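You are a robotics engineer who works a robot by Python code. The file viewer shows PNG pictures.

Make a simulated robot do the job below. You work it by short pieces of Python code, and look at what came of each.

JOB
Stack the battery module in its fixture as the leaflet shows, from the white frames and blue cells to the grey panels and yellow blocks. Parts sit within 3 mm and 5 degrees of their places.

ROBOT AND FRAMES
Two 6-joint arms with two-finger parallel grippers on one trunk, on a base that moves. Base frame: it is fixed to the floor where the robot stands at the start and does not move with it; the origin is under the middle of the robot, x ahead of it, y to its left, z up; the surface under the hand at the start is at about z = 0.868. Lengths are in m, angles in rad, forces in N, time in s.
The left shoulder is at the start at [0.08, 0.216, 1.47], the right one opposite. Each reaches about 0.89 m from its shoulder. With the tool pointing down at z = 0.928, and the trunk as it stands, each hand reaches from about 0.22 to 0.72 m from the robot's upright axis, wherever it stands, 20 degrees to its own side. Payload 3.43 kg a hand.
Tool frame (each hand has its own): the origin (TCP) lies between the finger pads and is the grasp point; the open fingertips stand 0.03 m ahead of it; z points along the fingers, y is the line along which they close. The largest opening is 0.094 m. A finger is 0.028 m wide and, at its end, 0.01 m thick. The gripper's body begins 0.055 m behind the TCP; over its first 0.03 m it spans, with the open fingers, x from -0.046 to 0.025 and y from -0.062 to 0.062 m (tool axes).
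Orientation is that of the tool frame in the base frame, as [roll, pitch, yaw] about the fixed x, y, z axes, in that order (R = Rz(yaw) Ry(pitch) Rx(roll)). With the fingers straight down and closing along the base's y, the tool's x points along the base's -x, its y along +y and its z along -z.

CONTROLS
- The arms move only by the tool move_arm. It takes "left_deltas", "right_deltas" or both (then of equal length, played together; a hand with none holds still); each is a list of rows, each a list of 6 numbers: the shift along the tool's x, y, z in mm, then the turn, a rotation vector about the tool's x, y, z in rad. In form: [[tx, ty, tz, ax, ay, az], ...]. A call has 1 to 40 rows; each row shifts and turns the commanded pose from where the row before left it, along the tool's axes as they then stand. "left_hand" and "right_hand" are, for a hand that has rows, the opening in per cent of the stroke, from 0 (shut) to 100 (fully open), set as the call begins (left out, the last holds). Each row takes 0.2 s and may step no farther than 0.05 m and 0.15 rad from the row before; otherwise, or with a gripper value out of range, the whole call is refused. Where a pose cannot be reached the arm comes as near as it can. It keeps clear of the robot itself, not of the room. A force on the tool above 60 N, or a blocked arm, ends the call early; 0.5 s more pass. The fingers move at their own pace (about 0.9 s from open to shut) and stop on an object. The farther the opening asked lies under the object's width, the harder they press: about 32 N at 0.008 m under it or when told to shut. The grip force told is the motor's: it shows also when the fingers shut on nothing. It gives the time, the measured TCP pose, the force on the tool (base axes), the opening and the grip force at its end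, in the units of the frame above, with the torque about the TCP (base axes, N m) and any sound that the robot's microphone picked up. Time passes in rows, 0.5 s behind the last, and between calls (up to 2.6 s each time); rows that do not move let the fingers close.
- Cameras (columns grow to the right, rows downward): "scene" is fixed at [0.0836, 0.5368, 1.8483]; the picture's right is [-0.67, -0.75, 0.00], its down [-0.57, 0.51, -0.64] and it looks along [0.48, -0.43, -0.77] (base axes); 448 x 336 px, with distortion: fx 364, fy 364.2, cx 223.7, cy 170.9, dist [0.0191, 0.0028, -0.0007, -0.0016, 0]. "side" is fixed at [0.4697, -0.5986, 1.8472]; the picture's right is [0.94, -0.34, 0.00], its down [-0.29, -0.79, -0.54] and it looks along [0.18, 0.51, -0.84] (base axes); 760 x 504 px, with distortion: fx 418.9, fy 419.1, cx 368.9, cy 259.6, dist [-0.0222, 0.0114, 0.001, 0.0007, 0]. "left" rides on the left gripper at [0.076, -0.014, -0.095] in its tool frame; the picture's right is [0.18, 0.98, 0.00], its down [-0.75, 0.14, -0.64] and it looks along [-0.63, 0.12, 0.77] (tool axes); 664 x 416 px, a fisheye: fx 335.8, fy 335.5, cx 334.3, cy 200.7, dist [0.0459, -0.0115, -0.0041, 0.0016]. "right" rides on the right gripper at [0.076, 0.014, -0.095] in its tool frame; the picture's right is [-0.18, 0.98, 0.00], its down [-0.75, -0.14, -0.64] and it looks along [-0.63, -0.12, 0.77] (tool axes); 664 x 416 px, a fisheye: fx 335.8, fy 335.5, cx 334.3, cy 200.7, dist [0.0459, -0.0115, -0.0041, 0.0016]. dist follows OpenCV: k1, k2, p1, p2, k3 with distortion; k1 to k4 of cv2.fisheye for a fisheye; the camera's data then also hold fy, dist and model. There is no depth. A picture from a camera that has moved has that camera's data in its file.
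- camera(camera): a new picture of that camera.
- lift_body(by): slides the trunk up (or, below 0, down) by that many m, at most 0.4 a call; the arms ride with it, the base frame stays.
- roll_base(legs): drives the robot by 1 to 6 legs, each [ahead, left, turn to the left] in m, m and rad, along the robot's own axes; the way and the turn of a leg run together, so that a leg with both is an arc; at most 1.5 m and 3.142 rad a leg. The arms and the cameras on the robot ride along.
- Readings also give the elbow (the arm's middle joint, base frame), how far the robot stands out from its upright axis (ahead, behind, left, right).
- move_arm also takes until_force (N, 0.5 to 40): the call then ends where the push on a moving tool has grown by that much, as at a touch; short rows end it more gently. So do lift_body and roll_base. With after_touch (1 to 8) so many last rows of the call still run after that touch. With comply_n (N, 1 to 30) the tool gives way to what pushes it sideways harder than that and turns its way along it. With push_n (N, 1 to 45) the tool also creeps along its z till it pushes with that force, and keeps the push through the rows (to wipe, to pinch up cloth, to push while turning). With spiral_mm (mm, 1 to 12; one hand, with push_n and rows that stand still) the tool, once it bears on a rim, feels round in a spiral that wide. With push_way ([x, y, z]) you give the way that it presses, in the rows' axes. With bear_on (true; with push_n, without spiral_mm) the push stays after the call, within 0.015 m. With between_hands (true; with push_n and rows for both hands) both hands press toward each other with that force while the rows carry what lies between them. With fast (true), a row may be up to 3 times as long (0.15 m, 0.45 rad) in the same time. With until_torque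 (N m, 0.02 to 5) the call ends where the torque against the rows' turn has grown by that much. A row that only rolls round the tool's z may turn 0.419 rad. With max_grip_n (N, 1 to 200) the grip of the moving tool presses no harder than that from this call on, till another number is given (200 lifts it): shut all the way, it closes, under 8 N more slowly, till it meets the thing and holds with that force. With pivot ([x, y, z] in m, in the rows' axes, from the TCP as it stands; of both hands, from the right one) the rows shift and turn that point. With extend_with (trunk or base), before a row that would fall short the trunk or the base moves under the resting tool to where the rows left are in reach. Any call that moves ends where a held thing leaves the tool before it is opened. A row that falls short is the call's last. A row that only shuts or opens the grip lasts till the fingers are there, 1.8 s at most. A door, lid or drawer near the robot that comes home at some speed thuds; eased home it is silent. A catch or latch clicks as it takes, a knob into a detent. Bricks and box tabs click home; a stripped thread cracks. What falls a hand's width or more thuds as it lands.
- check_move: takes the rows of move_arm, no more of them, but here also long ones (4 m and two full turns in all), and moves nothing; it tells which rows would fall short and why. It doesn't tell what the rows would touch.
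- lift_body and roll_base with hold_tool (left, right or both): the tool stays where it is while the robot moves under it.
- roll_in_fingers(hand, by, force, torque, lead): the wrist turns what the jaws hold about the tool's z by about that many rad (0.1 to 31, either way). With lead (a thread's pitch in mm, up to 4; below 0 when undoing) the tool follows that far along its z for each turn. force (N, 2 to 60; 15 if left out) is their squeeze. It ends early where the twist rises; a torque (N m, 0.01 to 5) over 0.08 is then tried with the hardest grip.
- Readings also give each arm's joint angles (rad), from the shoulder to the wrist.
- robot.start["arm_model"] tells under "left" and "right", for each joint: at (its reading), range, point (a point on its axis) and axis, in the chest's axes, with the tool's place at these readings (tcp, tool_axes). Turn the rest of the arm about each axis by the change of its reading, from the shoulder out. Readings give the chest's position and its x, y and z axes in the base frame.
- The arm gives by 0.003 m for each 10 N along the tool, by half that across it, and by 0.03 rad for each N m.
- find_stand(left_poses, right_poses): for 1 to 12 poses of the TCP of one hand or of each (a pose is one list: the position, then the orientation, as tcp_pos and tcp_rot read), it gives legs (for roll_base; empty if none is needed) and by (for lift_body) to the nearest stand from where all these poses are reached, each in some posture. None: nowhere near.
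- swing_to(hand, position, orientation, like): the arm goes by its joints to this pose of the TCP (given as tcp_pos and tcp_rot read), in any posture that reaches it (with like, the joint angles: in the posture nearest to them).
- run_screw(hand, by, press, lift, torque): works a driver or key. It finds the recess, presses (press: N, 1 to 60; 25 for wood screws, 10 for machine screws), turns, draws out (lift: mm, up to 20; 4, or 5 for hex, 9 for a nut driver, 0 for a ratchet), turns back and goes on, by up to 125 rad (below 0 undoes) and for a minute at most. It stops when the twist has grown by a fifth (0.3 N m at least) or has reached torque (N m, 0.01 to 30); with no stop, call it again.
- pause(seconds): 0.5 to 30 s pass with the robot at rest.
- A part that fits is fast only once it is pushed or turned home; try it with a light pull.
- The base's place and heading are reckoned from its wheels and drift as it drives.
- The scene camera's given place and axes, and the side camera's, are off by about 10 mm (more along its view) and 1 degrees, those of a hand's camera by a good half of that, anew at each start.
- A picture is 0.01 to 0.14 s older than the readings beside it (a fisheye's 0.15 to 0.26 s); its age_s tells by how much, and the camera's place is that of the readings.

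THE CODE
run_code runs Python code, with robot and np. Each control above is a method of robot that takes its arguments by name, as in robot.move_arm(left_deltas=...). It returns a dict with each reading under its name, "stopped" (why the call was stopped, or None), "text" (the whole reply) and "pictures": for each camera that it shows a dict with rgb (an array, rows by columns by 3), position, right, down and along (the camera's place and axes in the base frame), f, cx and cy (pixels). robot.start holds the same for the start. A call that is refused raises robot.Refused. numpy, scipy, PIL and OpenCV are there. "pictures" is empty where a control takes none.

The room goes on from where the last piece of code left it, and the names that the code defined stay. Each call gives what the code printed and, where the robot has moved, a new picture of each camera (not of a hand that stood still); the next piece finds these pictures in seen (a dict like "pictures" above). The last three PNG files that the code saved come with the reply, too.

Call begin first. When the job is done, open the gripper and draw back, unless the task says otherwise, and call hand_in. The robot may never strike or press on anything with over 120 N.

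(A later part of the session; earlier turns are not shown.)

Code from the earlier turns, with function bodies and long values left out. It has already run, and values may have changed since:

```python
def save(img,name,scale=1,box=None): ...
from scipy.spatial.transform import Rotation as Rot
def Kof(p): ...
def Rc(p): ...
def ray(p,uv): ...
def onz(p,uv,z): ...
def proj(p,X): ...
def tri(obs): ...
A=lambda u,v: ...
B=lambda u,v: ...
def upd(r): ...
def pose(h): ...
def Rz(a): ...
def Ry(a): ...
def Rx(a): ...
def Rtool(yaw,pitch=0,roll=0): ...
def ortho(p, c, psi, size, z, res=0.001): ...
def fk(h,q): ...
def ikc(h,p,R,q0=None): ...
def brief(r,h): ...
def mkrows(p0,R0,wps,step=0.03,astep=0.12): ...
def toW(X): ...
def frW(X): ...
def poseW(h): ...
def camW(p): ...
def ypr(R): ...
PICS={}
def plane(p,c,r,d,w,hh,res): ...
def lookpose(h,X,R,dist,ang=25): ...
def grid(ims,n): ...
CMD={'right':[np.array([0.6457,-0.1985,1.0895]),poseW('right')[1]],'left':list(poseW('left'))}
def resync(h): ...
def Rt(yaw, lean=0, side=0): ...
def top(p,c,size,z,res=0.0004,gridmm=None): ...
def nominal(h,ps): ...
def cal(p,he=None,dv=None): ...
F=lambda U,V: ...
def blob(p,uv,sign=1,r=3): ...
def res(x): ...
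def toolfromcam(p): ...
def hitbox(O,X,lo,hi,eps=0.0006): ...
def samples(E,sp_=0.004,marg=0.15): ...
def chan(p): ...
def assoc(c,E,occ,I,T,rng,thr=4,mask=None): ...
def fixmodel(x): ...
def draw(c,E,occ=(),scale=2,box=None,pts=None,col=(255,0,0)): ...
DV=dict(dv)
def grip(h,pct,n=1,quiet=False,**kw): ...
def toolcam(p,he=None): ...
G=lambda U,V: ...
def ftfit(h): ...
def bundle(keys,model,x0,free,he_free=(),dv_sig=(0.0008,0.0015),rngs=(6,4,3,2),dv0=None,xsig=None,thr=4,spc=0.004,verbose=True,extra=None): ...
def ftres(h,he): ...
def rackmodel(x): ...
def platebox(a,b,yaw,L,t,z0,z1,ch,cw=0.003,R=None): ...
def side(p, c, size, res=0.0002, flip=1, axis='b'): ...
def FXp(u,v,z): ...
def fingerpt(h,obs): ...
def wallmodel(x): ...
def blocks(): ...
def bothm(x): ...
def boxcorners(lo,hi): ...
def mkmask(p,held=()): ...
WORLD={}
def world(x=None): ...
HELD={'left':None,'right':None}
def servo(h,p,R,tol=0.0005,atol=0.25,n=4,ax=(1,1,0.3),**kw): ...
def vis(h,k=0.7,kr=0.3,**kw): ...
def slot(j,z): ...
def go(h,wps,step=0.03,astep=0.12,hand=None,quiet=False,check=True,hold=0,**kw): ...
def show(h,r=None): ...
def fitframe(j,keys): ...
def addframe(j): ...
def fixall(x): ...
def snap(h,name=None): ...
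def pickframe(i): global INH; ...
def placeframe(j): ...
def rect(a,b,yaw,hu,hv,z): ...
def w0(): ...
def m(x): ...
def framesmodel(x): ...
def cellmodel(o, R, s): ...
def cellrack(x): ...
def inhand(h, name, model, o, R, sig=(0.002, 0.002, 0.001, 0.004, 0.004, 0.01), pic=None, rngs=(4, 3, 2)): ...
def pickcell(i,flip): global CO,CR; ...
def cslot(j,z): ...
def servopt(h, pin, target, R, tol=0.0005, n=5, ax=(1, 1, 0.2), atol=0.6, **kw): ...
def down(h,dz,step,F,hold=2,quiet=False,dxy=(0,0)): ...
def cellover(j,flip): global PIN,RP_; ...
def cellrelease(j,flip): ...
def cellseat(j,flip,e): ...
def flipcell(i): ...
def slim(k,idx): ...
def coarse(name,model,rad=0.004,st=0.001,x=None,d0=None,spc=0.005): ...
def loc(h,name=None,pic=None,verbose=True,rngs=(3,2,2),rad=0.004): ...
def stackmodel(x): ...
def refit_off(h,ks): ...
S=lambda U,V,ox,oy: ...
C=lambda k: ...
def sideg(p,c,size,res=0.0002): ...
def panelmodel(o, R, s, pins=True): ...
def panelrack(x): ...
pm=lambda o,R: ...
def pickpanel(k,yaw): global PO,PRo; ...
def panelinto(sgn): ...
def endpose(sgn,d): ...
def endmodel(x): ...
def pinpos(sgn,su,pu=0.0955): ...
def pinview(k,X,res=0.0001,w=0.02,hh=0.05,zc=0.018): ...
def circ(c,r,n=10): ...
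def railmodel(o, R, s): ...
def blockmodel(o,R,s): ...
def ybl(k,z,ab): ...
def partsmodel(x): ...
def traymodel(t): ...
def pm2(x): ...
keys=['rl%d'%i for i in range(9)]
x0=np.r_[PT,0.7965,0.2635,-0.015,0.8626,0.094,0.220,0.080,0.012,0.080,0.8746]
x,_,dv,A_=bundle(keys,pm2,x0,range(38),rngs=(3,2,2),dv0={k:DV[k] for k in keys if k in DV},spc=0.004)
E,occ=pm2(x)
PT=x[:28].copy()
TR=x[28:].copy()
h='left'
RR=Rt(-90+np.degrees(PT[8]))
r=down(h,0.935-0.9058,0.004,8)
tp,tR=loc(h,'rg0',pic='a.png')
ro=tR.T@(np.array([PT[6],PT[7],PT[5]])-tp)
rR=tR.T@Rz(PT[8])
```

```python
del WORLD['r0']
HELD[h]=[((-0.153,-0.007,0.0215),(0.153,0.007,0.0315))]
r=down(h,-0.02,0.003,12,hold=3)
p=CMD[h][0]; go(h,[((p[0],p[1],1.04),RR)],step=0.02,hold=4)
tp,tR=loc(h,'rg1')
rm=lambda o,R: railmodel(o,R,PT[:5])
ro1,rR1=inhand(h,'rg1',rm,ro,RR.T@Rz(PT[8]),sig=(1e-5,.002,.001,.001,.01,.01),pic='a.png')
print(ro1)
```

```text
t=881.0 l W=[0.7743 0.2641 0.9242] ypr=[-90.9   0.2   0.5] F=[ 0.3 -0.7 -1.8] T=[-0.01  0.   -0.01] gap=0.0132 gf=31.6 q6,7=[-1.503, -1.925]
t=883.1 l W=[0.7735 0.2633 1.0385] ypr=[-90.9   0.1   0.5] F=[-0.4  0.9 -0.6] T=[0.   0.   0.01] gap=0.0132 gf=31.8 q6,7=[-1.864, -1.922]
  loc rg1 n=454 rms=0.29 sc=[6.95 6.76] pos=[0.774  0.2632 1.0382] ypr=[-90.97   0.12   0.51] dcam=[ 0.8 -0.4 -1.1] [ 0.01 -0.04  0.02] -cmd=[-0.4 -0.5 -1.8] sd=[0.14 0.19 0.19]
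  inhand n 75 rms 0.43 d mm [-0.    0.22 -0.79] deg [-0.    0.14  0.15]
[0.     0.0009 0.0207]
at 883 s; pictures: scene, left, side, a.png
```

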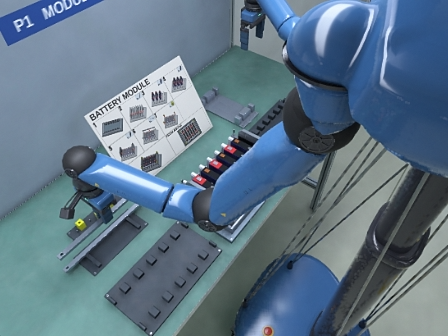

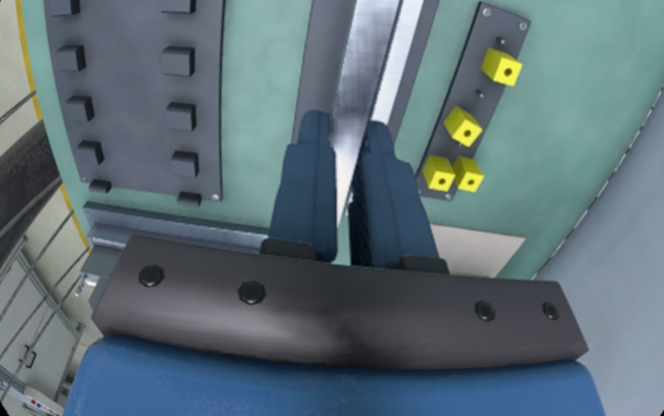

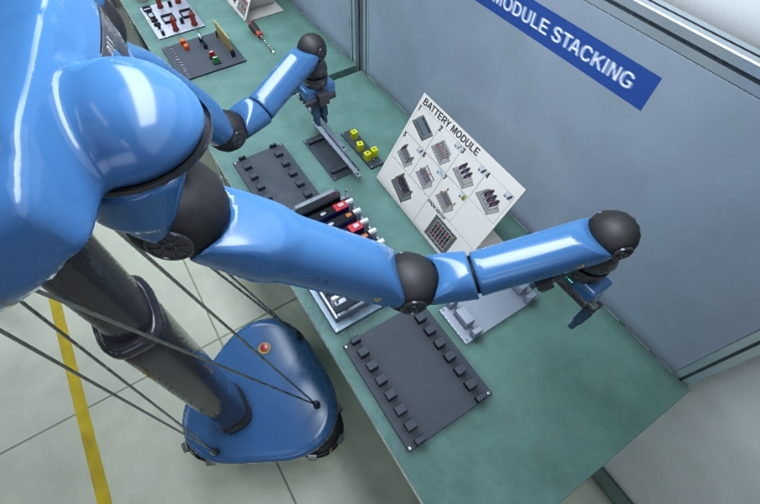

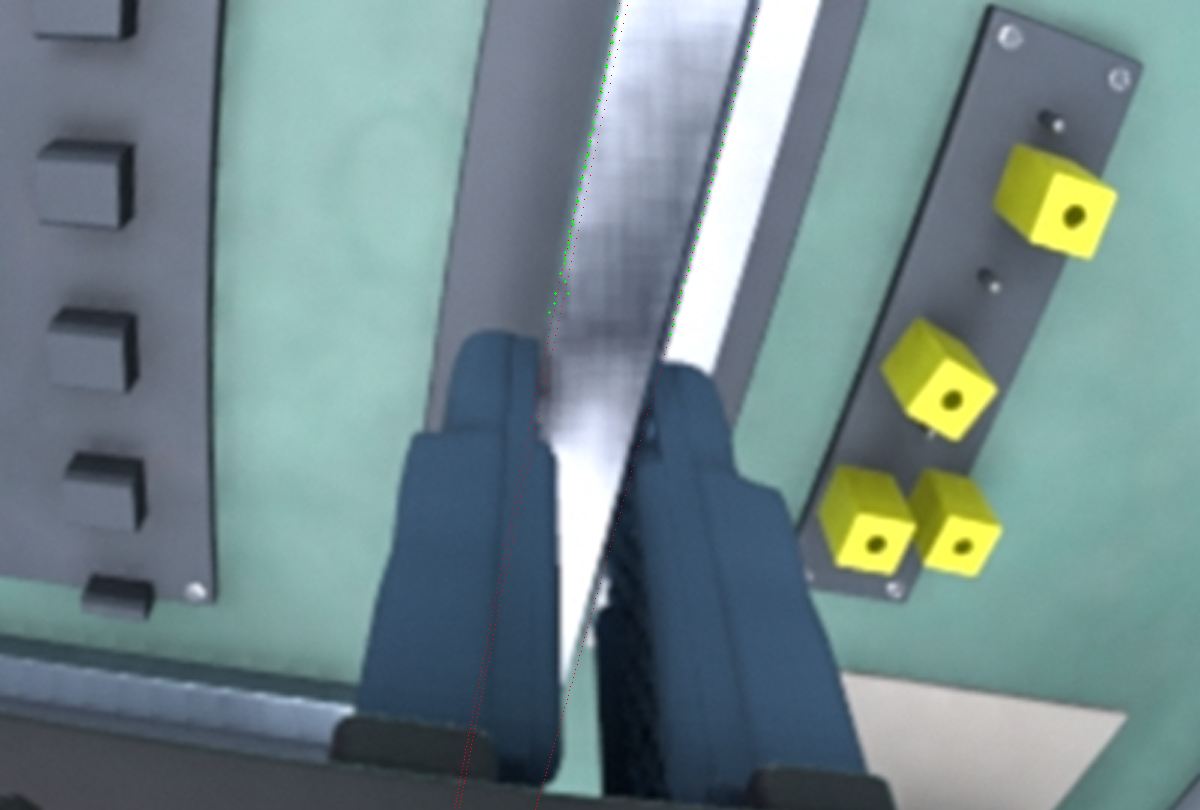

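```python
def railtarget(su):
    A_,B_=pinpos(1,su,0.096),pinpos(-1,su,0.096); c=(A_+B_)/2; d=A_-B_
    return c,-np.arctan2(d[0],d[1]),np.linalg.norm(d)
for su in(1,-1): print(railtarget(su))
c,yw,_=railtarget(1)
RT=Rt(-90+np.degrees(yw))
go(h,[((c[0]+0.015,0.2,1.04),RT),((c[0]+0.015,c[1],1.04),RT),((c[0],c[1],1.04),RT)],step=0.02,hold=3)
tp,tR=vis(h,rad=0.006,pic='a.png')
resync('right')
go('right',[((0.80,-0.42,1.10),Rt(0)),((0.765,-0.31,1.05),Rt(0))],step=0.025,hold=3)
HELD['right']=None
_=vis('right',rad=0.006,pic='b.png')
```

```text
(array([ 0.7118, -0.1257,  0.9427]), np.float64(-0.013266400393504935), np.float64(0.28321262961163185))
(array([ 0.5199, -0.1231,  0.9427]), np.float64(-0.01326640269831079), np.float64(0.2828736952202599))
t=888.5 l W=[ 0.7118 -0.1276  1.0396] ypr=[-90.4   0.3   0.2] F=[ 0.1 -0.4 -1.6] T=[-0.02  0.01  0.03] gap=0.0132 gf=32.1 q6,7=[-1.908, -1.061]
  loc L268 n=289 rms=0.38 sc=[6.78 6.33] pos=[ 0.7122 -0.1274  1.0392] ypr=[-90.59   0.21   0.23] dcam=[ 1.2 -0.9  0.2] [ 0.03 -0.03 -0.06] -cmd=[ 0.4 -1.7 -0.8] sd=[0.11 0.13 0.21]
NOT MOVED: right hand would fall short: row 7 (row 7: joint 5 at its end (1 is at the shoulder); short by 0.026 m and 0.0 rad; another posture of the arm reaches the last pose; with extend_with the robot looks for a place from which the rows are in reach)
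Traceback (most recent call last):
  File "code75", line 10, in <module>
    go('right',[((0.80,-0.42,1.10),Rt(0)),((0.765,-0.31,1.05),Rt(0))],step=0.025,hold=3)
    ~~^^^^^^^^^^^^^^^^^^^^^^^^^^^^^^^^^^^^^^^^^^^^^^^^^^^^^^^^^^^^^^^^^^^^^^^^^^^^^^^^^^
  File "code28", line 8, in go
    print('NOT MOVED:',c['text']); raise RuntimeError('reach')
                                   ^^^^^^^^^^^^^^^^^^^^^^^^^^^
RuntimeError: reach
at 888 s; pictures: scene, left, side, a.png
```

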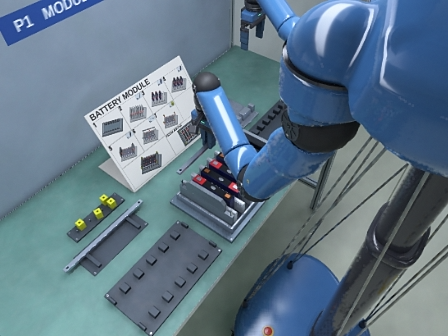

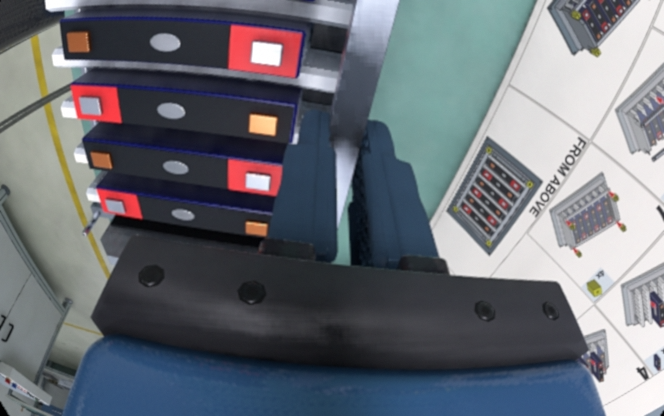

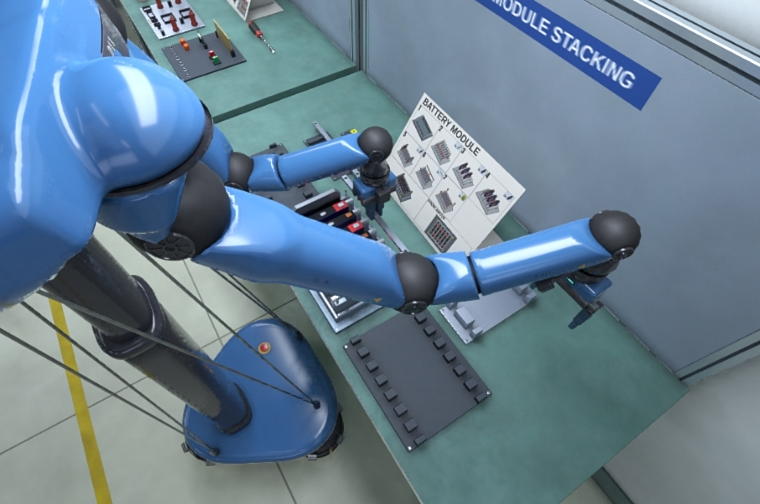

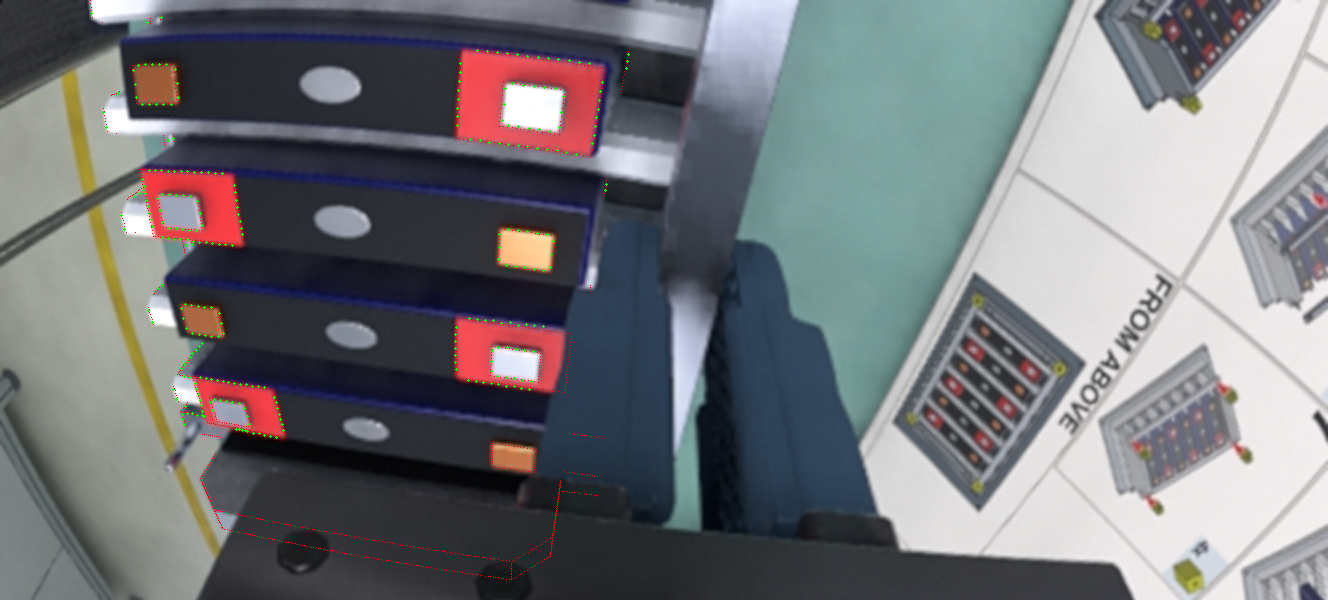

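```python
go('right',[((0.80,-0.50,1.07),Rt(0)),((0.77,-0.40,1.04),Rt(0)),((0.765,-0.31,1.035),Rt(0))],step=0.025,hold=3)
HELD['right']=None
_=vis('right',rad=0.006,pic='b.png')
_=vis('left',rad=0.006)
```

```text
t=891.9 r W=[ 0.7648 -0.3093  1.0366] ypr=[ 0.1 -0.  -0.1] F=[-1.2 -0.5  0.5] T=[-0.02  0.    0.03] gap=0.0936 gf=0.0 q6,7=[-1.909, 0.04]
  loc L269 n=18 rms=0.56 sc=[3.24 3.18] pos=[ 0.7686 -0.31    1.0379] ypr=[ 0.14  0.05 -0.  ] dcam=[5.1 0.1 0.8] [ 0.   -0.01 -0.02] -cmd=[ 3.6 -0.   2.9] sd=[0.47 0.34 1.97]
  loc L270 n=287 rms=0.38 sc=[6.45 6.13] pos=[ 0.7121 -0.1269  1.0395] ypr=[-90.59   0.22   0.25] dcam=[ 1.2 -0.3  0.5] [ 0.03 -0.03 -0.06] -cmd=[ 0. -0.  0.] sd=[0.11 0.13 0.21]
at 892 s; pictures: scene, right, side, b.png
```

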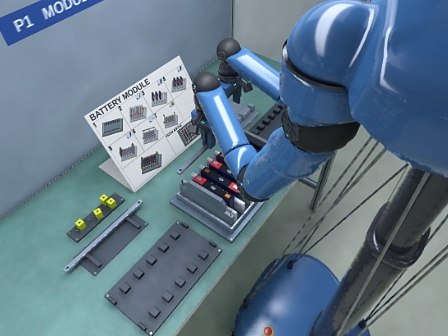

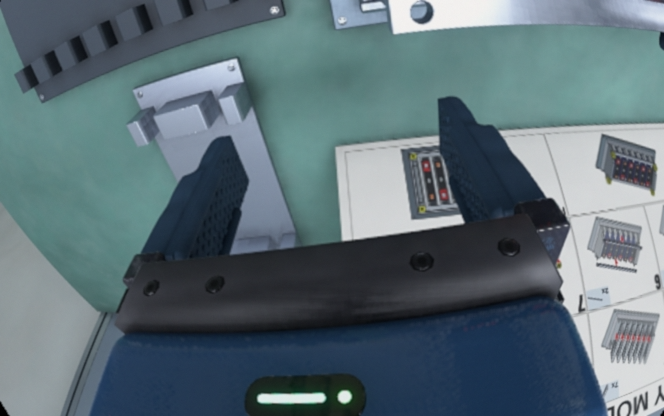

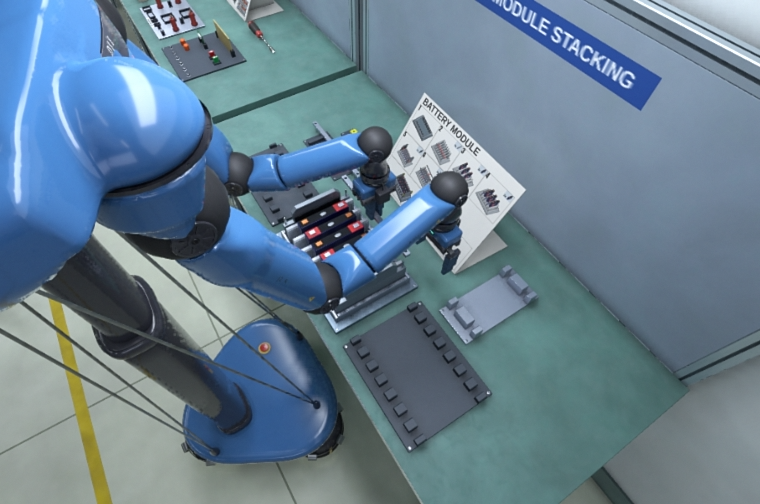

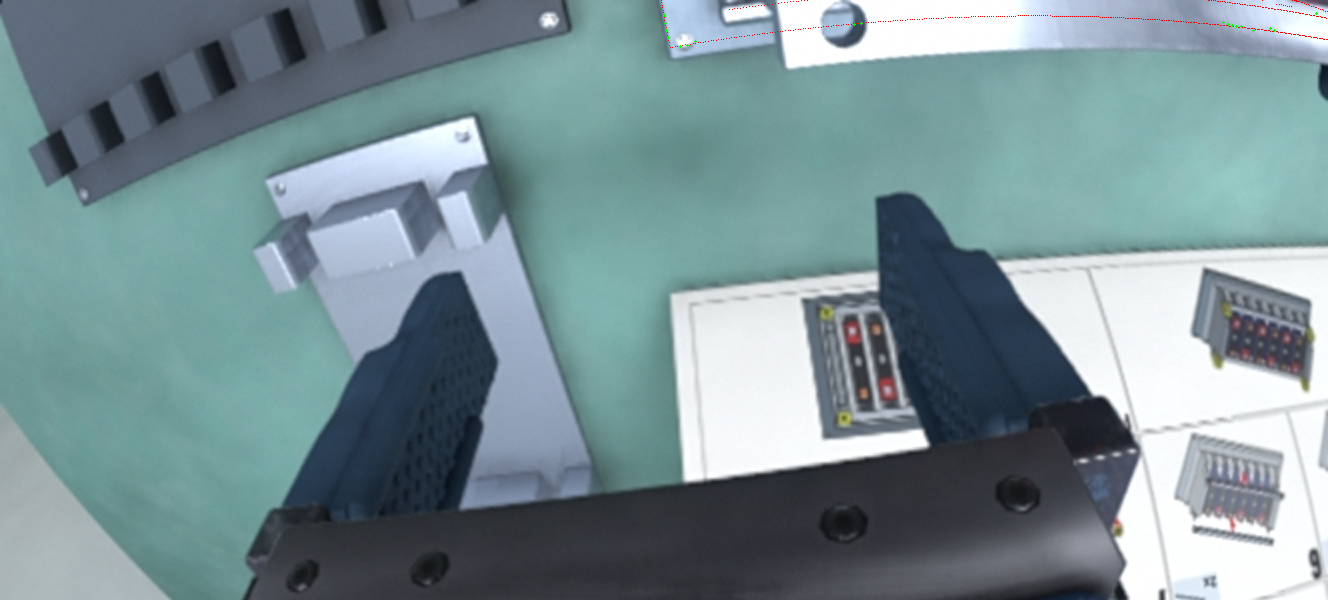

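```python
rpt=np.array([0,0.0007,0.0315])   # centre of the rail's underside in the tool frame
go(h,[((c[0],c[1],1.012),RT)],step=0.01,hold=3)
tp,tR,e=servopt(h,rpt,(c[0],c[1],0.978),RT,tol=0.0004,atol=0.25,ax=(1,1,0.3))
resync('right')
go('right',[((0.72,-0.325,1.035),Rt(0))],step=0.02,hold=3)
tp,tR=loc(h)
rpose=lambda tp,tR,ro=np.array([0,0.0007,0.0215]): (tp+tR@ro,tR@(RR.T@Rz(PT[8])))
WORLD['held']=(np.zeros((0,2,3)),[(o_,R_,np.array(lo)-0.003,np.array(hi)+0.003) for o_,R_,lo,hi in railmodel(*rpose(tp,tR),PT[:5])[1]])
_=loc('right','ro0',rad=0.005)
del WORLD['held']
E,occ=world(); e,o=railmodel(*rpose(tp,tR),PT[:5])
save(draw(C('ro0'),np.concatenate([E,e]),occ+o,3,(200,0,664,260)),'a.png')
```

```text
t=893.2 l W=[ 0.7129 -0.1271  1.0108] ypr=[-90.4   0.3   0.2] F=[ 0.1  0.7 -1.3] T=[-0.01 -0.01  0.  ] gap=0.0132 gf=31.6 q6,7=[-1.826, -1.065]
  pt 0 e=[ 2.1 -0.7  1.8] er=[-0.3  -0.24  0.17] n=232 rms=0.38 sd=[0.09 0.12 0.19] F=[ 0.1  0.7 -1.3]
  pt 1 e=[ 1.1 -0.6  0.3] er=[ 0.05  0.13 -0.33] n=224 rms=0.44 sd=[0.09 0.13 0.2 ] F=[-0.3 -0.3 -0.8]
  pt 2 e=[-0.5  0.7 -0. ] er=[0.17 0.07 0.23] n=218 rms=0.40 sd=[0.09 0.13 0.2 ] F=[-0.4  0.4 -1.9]
  pt 3 e=[ 0.2 -0.4  0.6] er=[0.18 0.09 0.21] n=213 rms=0.40 sd=[0.09 0.13 0.2 ] F=[ 0.4  0.4 -1.4]
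t=897.2 r W=[ 0.7199 -0.3237  1.0338] ypr=[-0.3  0.2  0.2] F=[ 0.  -0.3  0.7] T=[-0.03 -0.03  0.02] gap=0.0936 gf=0.0 q6,7=[-1.951, 0.014]
  loc L275 n=218 rms=0.41 sc=[6.18 5.95] pos=[ 0.7112 -0.126   1.0099] ypr=[-90.55  -0.18  -0.1 ] dcam=[ 0.1 -2.3 -0.4] [ 0.02 -0.06 -0.09] -cmd=[ 0.  -0.3  0.4] sd=[0.09 0.12 0.19]
  loc ro0 n=219 rms=0.45 sc=[5.86 5.69] pos=[ 0.7205 -0.3242  1.0339] ypr=[-0.09 -0.02  0.29] dcam=[3.  0.2 0.6] [-0.03  0.03 -0.02] -cmd=[ 0.5  0.8 -1.1] sd=[0.15 0.12 0.26]
at 897 s; pictures: scene, right, left, side, a.png
```

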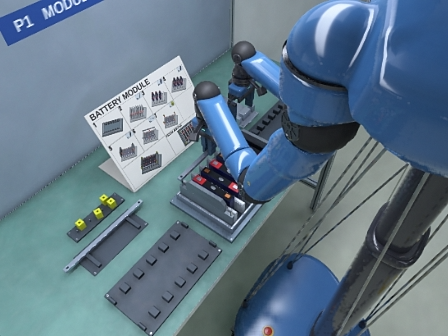

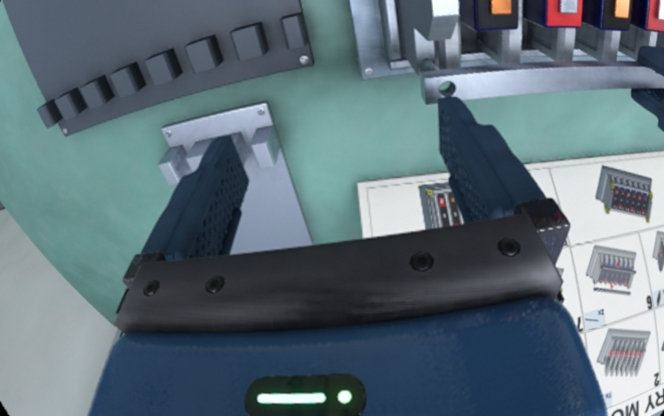

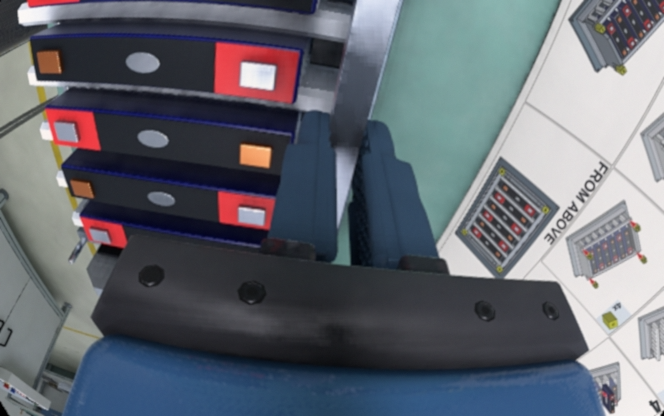

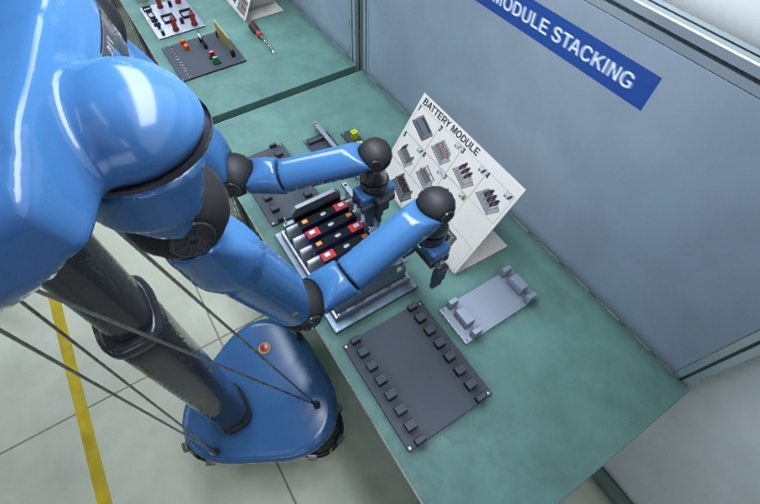

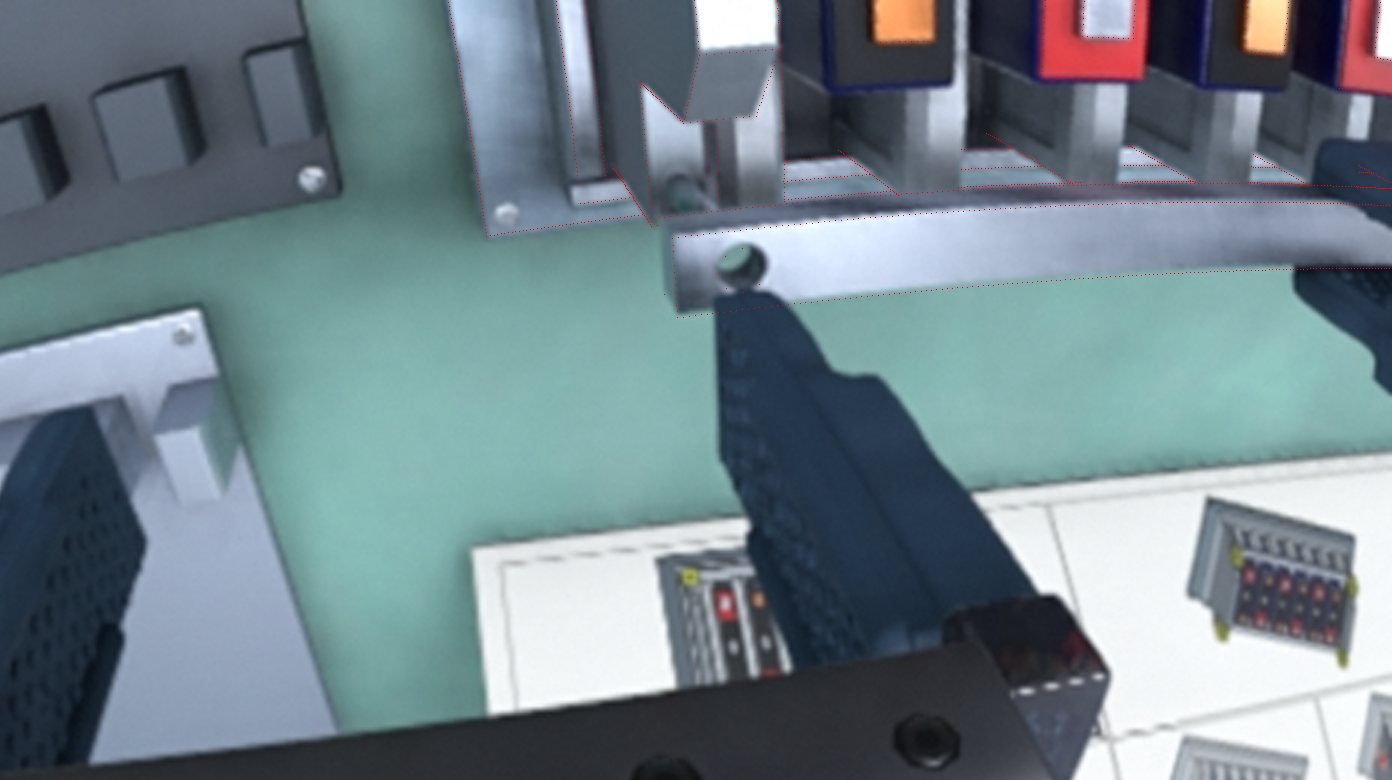

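```python
def holes(su,tp,tR):
    o,R=rpose(tp,tR)
    for sgn in(1,-1):
        q=o+R@np.array([0,sgn*PT[3],-0.01]); print('  hole',sgn,((q-pinpos(sgn,su,0.096))*1000).round(1),end='')
    print()
holes(1,tp,tR)
r=down(h,0.014,0.001,5,hold=3)
tp,tR=loc(h); holes(1,tp,tR)
p=snap('right','ro1'); save(p['rgb'],'a.png',3,(300,0,664,160))
```

```text
hole 1 [-0.5 -0.3 36.1]  hole -1 [ 0.5 -0.2 35.5]
t=900.8 l W=[ 0.7113 -0.1271  0.9966] ypr=[-90.6  -0.1  -0.1] F=[ 0.8  0.  -0.9] T=[-0.03  0.03 -0.02] gap=0.0132 gf=31.7 q6,7=[-1.792, -1.063]
  loc L277 n=234 rms=0.42 sc=[6.67 6.23] pos=[ 0.7112 -0.1259  0.9975] ypr=[-90.59  -0.02  -0.09] dcam=[ 0.4 -1.  -0.6] [ 0.04 -0.03 -0.08] -cmd=[ 0.1 -0.2  2. ] sd=[0.08 0.11 0.14]
  hole 1 [-0.4 -0.2 23.2]  hole -1 [ 0.5 -0.1 23.4]
at 901 s; pictures: scene, left, side, a.png
```

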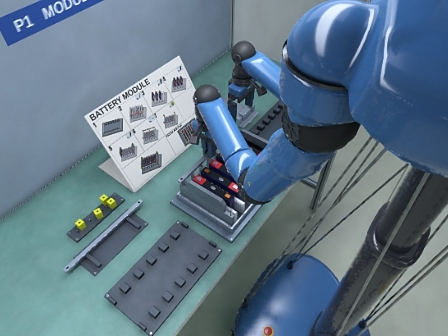

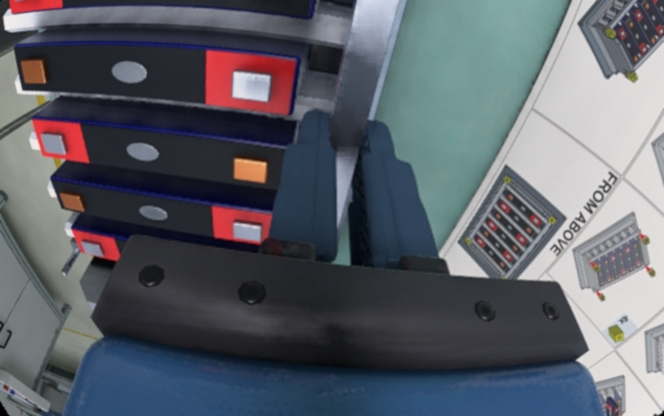

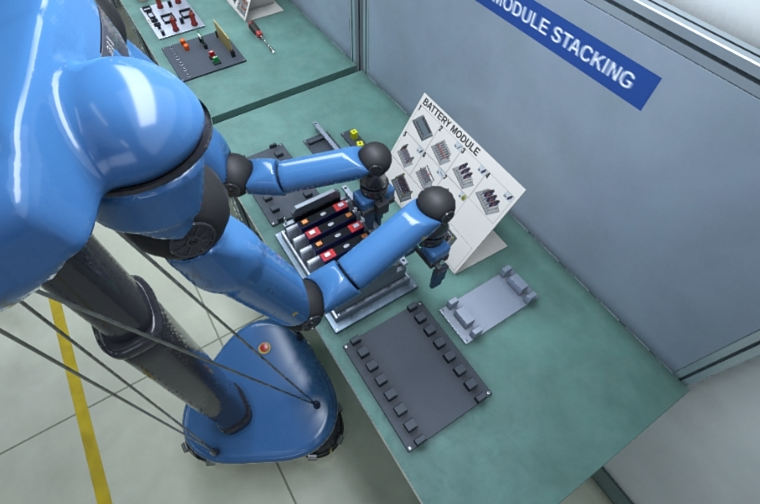

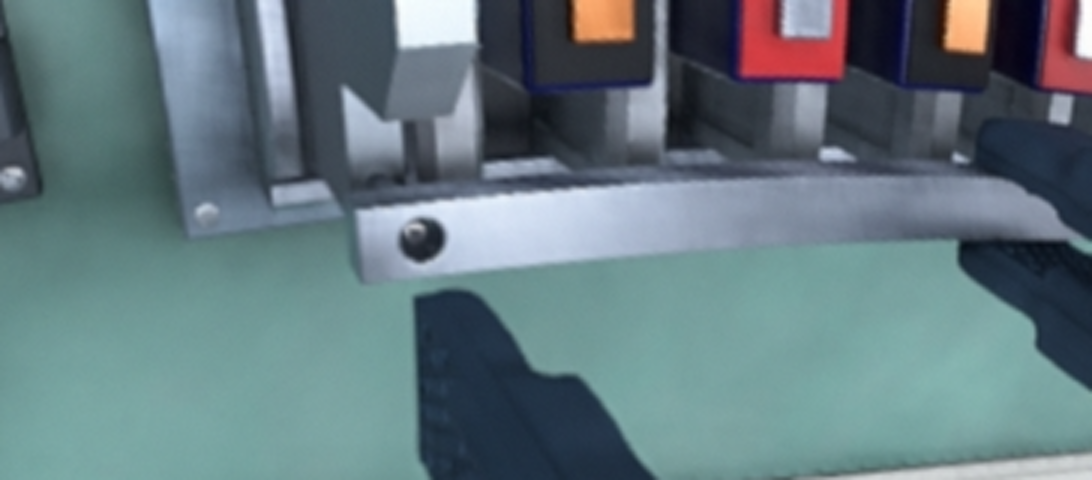

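```python
r=down(h,0.027,0.001,6,hold=3)
tp,tR=loc(h); holes(1,tp,tR)
p=snap('right','ro2'); save(p['rgb'],'a.png',3,(300,0,664,160))
show(h,upd(robot.pause(seconds=0.5)))
```

```text
t=906.5 l W=[ 0.7102 -0.1257  0.9735] ypr=[-90.6   0.1  -0. ] F=[ 0.9 -0.2  0.4] T=[-0.02  0.    0.01] gap=0.0132 gf=32.1 q6,7=[-1.719, -1.066] STOP: stopped in row 26 (left hand): touch
  loc L278 n=219 rms=0.43 sc=[6.13 5.67] pos=[ 0.7106 -0.1257  0.9745] ypr=[-90.62   0.13   0.13] dcam=[-0.8 -0.6 -0.4] [ 0.01  0.01 -0.08] -cmd=[-0.6 -0.1  1. ] sd=[0.09 0.1  0.12]
  hole 1 [-0.9 -0.2 -0.1]  hole -1 [-0.2 -0.1  0.8]
t=907.0 l W=[ 0.71   -0.1252  0.9735] ypr=[-90.6   0.1  -0. ] F=[ 0.7 -1.1  0.6] T=[ 0.02  0.02 -0.02] gap=0.0132 gf=31.9 q6,7=[-1.719, -1.066]
at 907 s; pictures: scene, left, side, a.png
```

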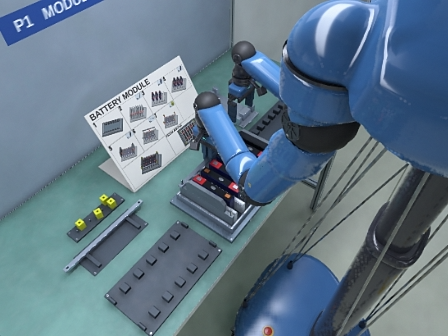

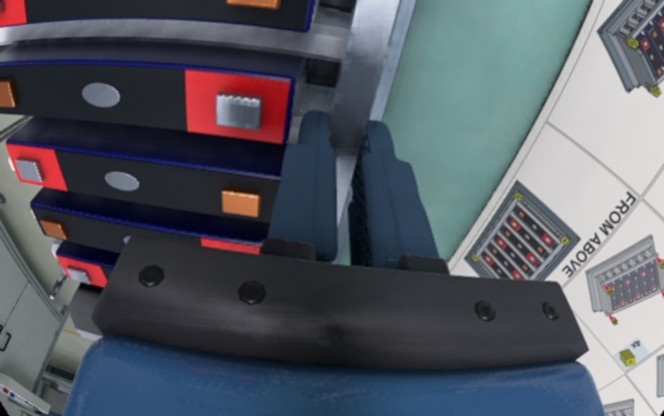

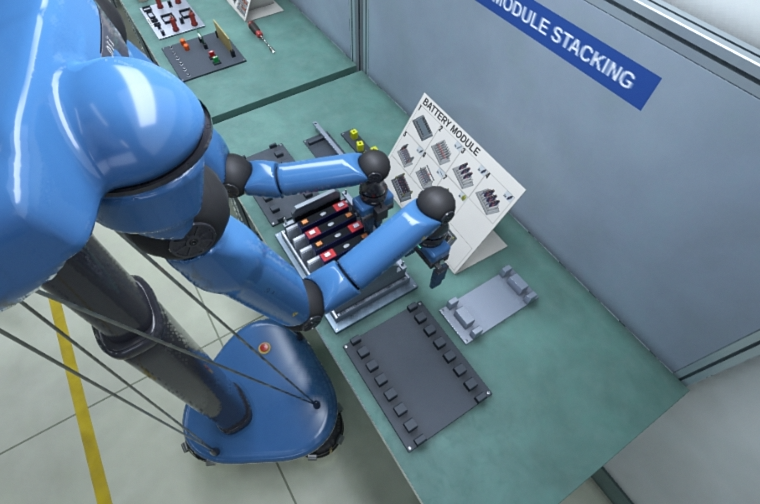

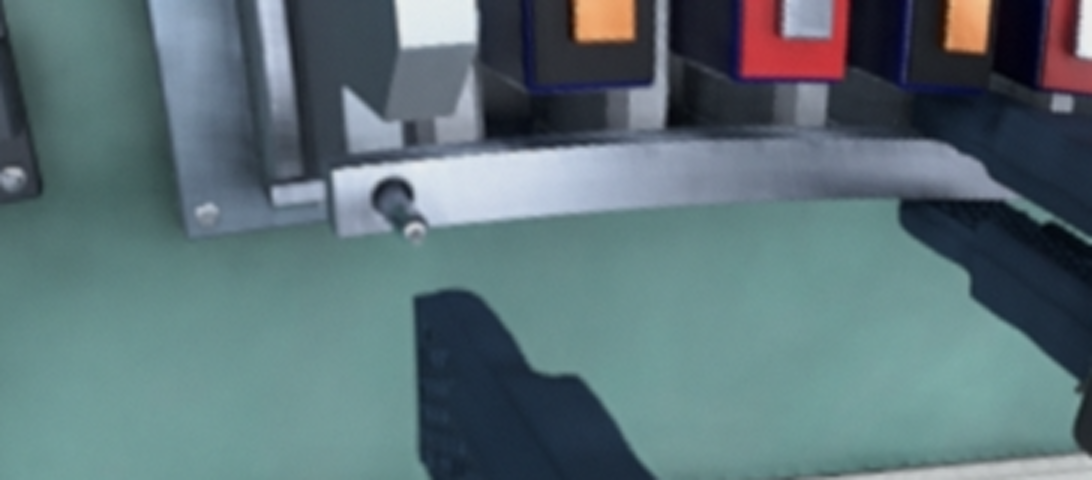

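```python
grip(h,20,3)
r=down(h,-0.035,0.003,6,hold=2)
HELD[h]=None
WORLD['railF']=railmodel(c+[0,0,0.010],Rz(yw),PT[:5])
p=CMD[h][0]
go(h,[((p[0],p[1],1.04),RT),((0.715,0.0,1.04),RT),((0.72,0.04,1.04),RT)],step=0.025,hold=3)
grip(h,100,2)
tp,tR=vis(h,name='rf1',pic='a.png')
```

```text
t=907.9 l W=[ 0.7094 -0.125   0.9734] ypr=[-90.6   0.1  -0. ] F=[ 0.6  0.6 -0.4] T=[-0.03  0.01  0.02] gap=0.0192 gf=0.1 q6,7=[-1.719, -1.066]
t=911.5 l W=[ 0.7088 -0.1258  1.0117] ypr=[-90.6   0.2  -0. ] F=[ 0.2  0.8 -0.3] T=[0.06 0.01 0.  ] gap=0.0192 gf=0.0 q6,7=[-1.829, -1.065]
t=914.4 l W=[0.7196 0.0384 1.0409] ypr=[-90.6   0.1  -0. ] F=[ 0.7 -0.2  0.3] T=[0.02 0.05 0.  ] gap=0.0192 gf=0.1 q6,7=[-1.97, -1.428]
t=915.9 l W=[0.7198 0.0379 1.0404] ypr=[-90.6  -0.1   0.1] F=[-0.4  0.1 -0.2] T=[0.   0.02 0.01] gap=0.0936 gf=0.2 q6,7=[-1.965, -1.426]
  loc rf1 n=783 rms=0.46 sc=[5.85 5.62] pos=[0.7205 0.0385 1.041 ] ypr=[-90.72  -0.05   0.27] dcam=[0.9 0.  0.4] [ 0.05  0.03 -0.  ] -cmd=[ 0.5 -1.5  1. ] sd=[0.1  0.13 0.16]
at 916 s; pictures: scene, left, side, a.png
```

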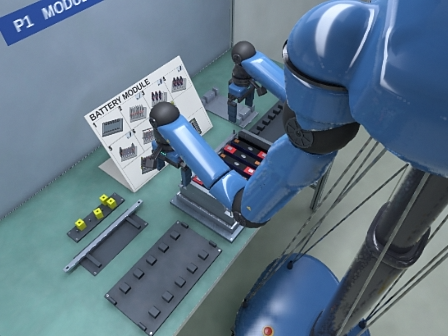

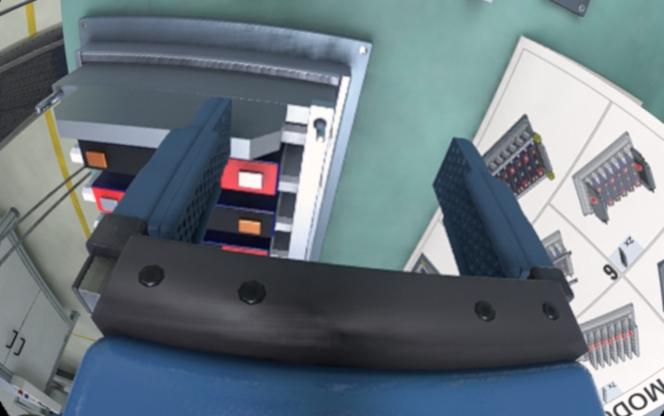

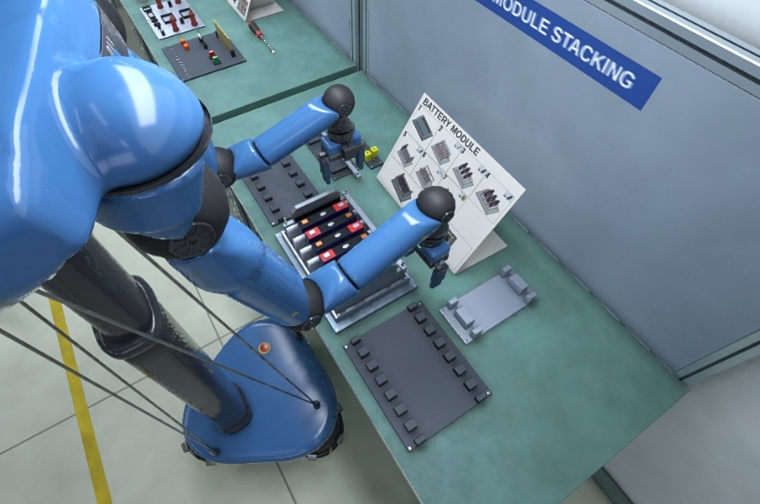

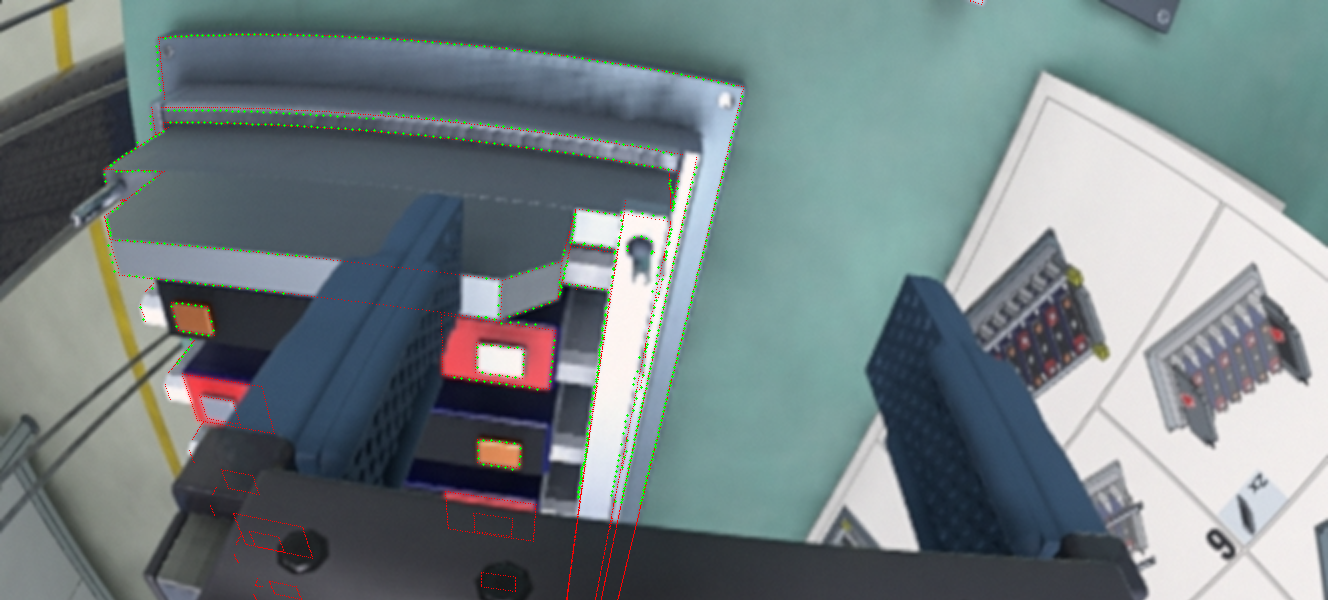

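```python
RR=Rt(-90+np.degrees(PT[11]))
go(h,[((0.80,0.20,1.02),RR),((PT[9],PT[10],0.95),RR)],hand=32,hold=3,step=0.025)
tp,tR=servo(h,(PT[9],PT[10],0.935),RR,tol=0.0005,atol=0.25,rad=0.005)
print(robot.check_move(left_deltas=[[0,0,29,0,0,0]])['text'])
r=down(h,0.935-0.9065,0.004,8)
assert not r['stopped']
tp,tR=servo(h,(PT[9],PT[10],0.9058),RR,tol=0.0005,atol=0.25,ax=(1,1,0.6),pic='a.png')
```

```text
t=919.0 l W=[0.8152 0.2642 0.9511] ypr=[-90.7   0.1   0.1] F=[ 0.1 -0.8 -0.4] T=[ 0.01 -0.03  0.01] gap=0.0302 gf=0.1 q6,7=[-1.508, -1.895]
  servo 0 e=[-2.5  3.  15. ] er=[-0.04 -0.07  0.17] n=486 rms=0.41 sd=[0.06 0.09 0.12]
  servo 1 e=[-1.1 -0.2  1.3] er=[-0.03 -0.18  0.19] n=488 rms=0.41 sd=[0.06 0.08 0.11]
  servo 2 e=[-1.1  0.   0.9] er=[-0.03 -0.19  0.19] n=485 rms=0.40 sd=[0.06 0.08 0.11]
  servo 3 e=[ 0.9 -0.1  0.7] er=[-0.03 -0.16  0.21] n=468 rms=0.40 sd=[0.06 0.08 0.11]
  servo 4 e=[ 0.1 -0.8 -0.8] er=[-0.04 -0.12  0.16] n=470 rms=0.43 sd=[0.06 0.08 0.11]
every row is in reach
t=924.8 l W=[0.8183 0.2625 0.9048] ypr=[-90.7   0.1   0.1] F=[ 0.5 -0.3  0.3] T=[-0.   -0.01  0.02] gap=0.0302 gf=0.1 q6,7=[-1.318, -1.89]
  servo 0 e=[-0.8  0.2 -0.3] er=[-0.04 -0.16  0.14] n=387 rms=0.46 sd=[0.05 0.08 0.09]
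  servo 1 e=[-0.3 -0.   0.6] er=[ 0.23  0.04 -0.17] n=396 rms=0.46 sd=[0.05 0.08 0.09]
at 926 s; pictures: scene, left, side, a.png
```

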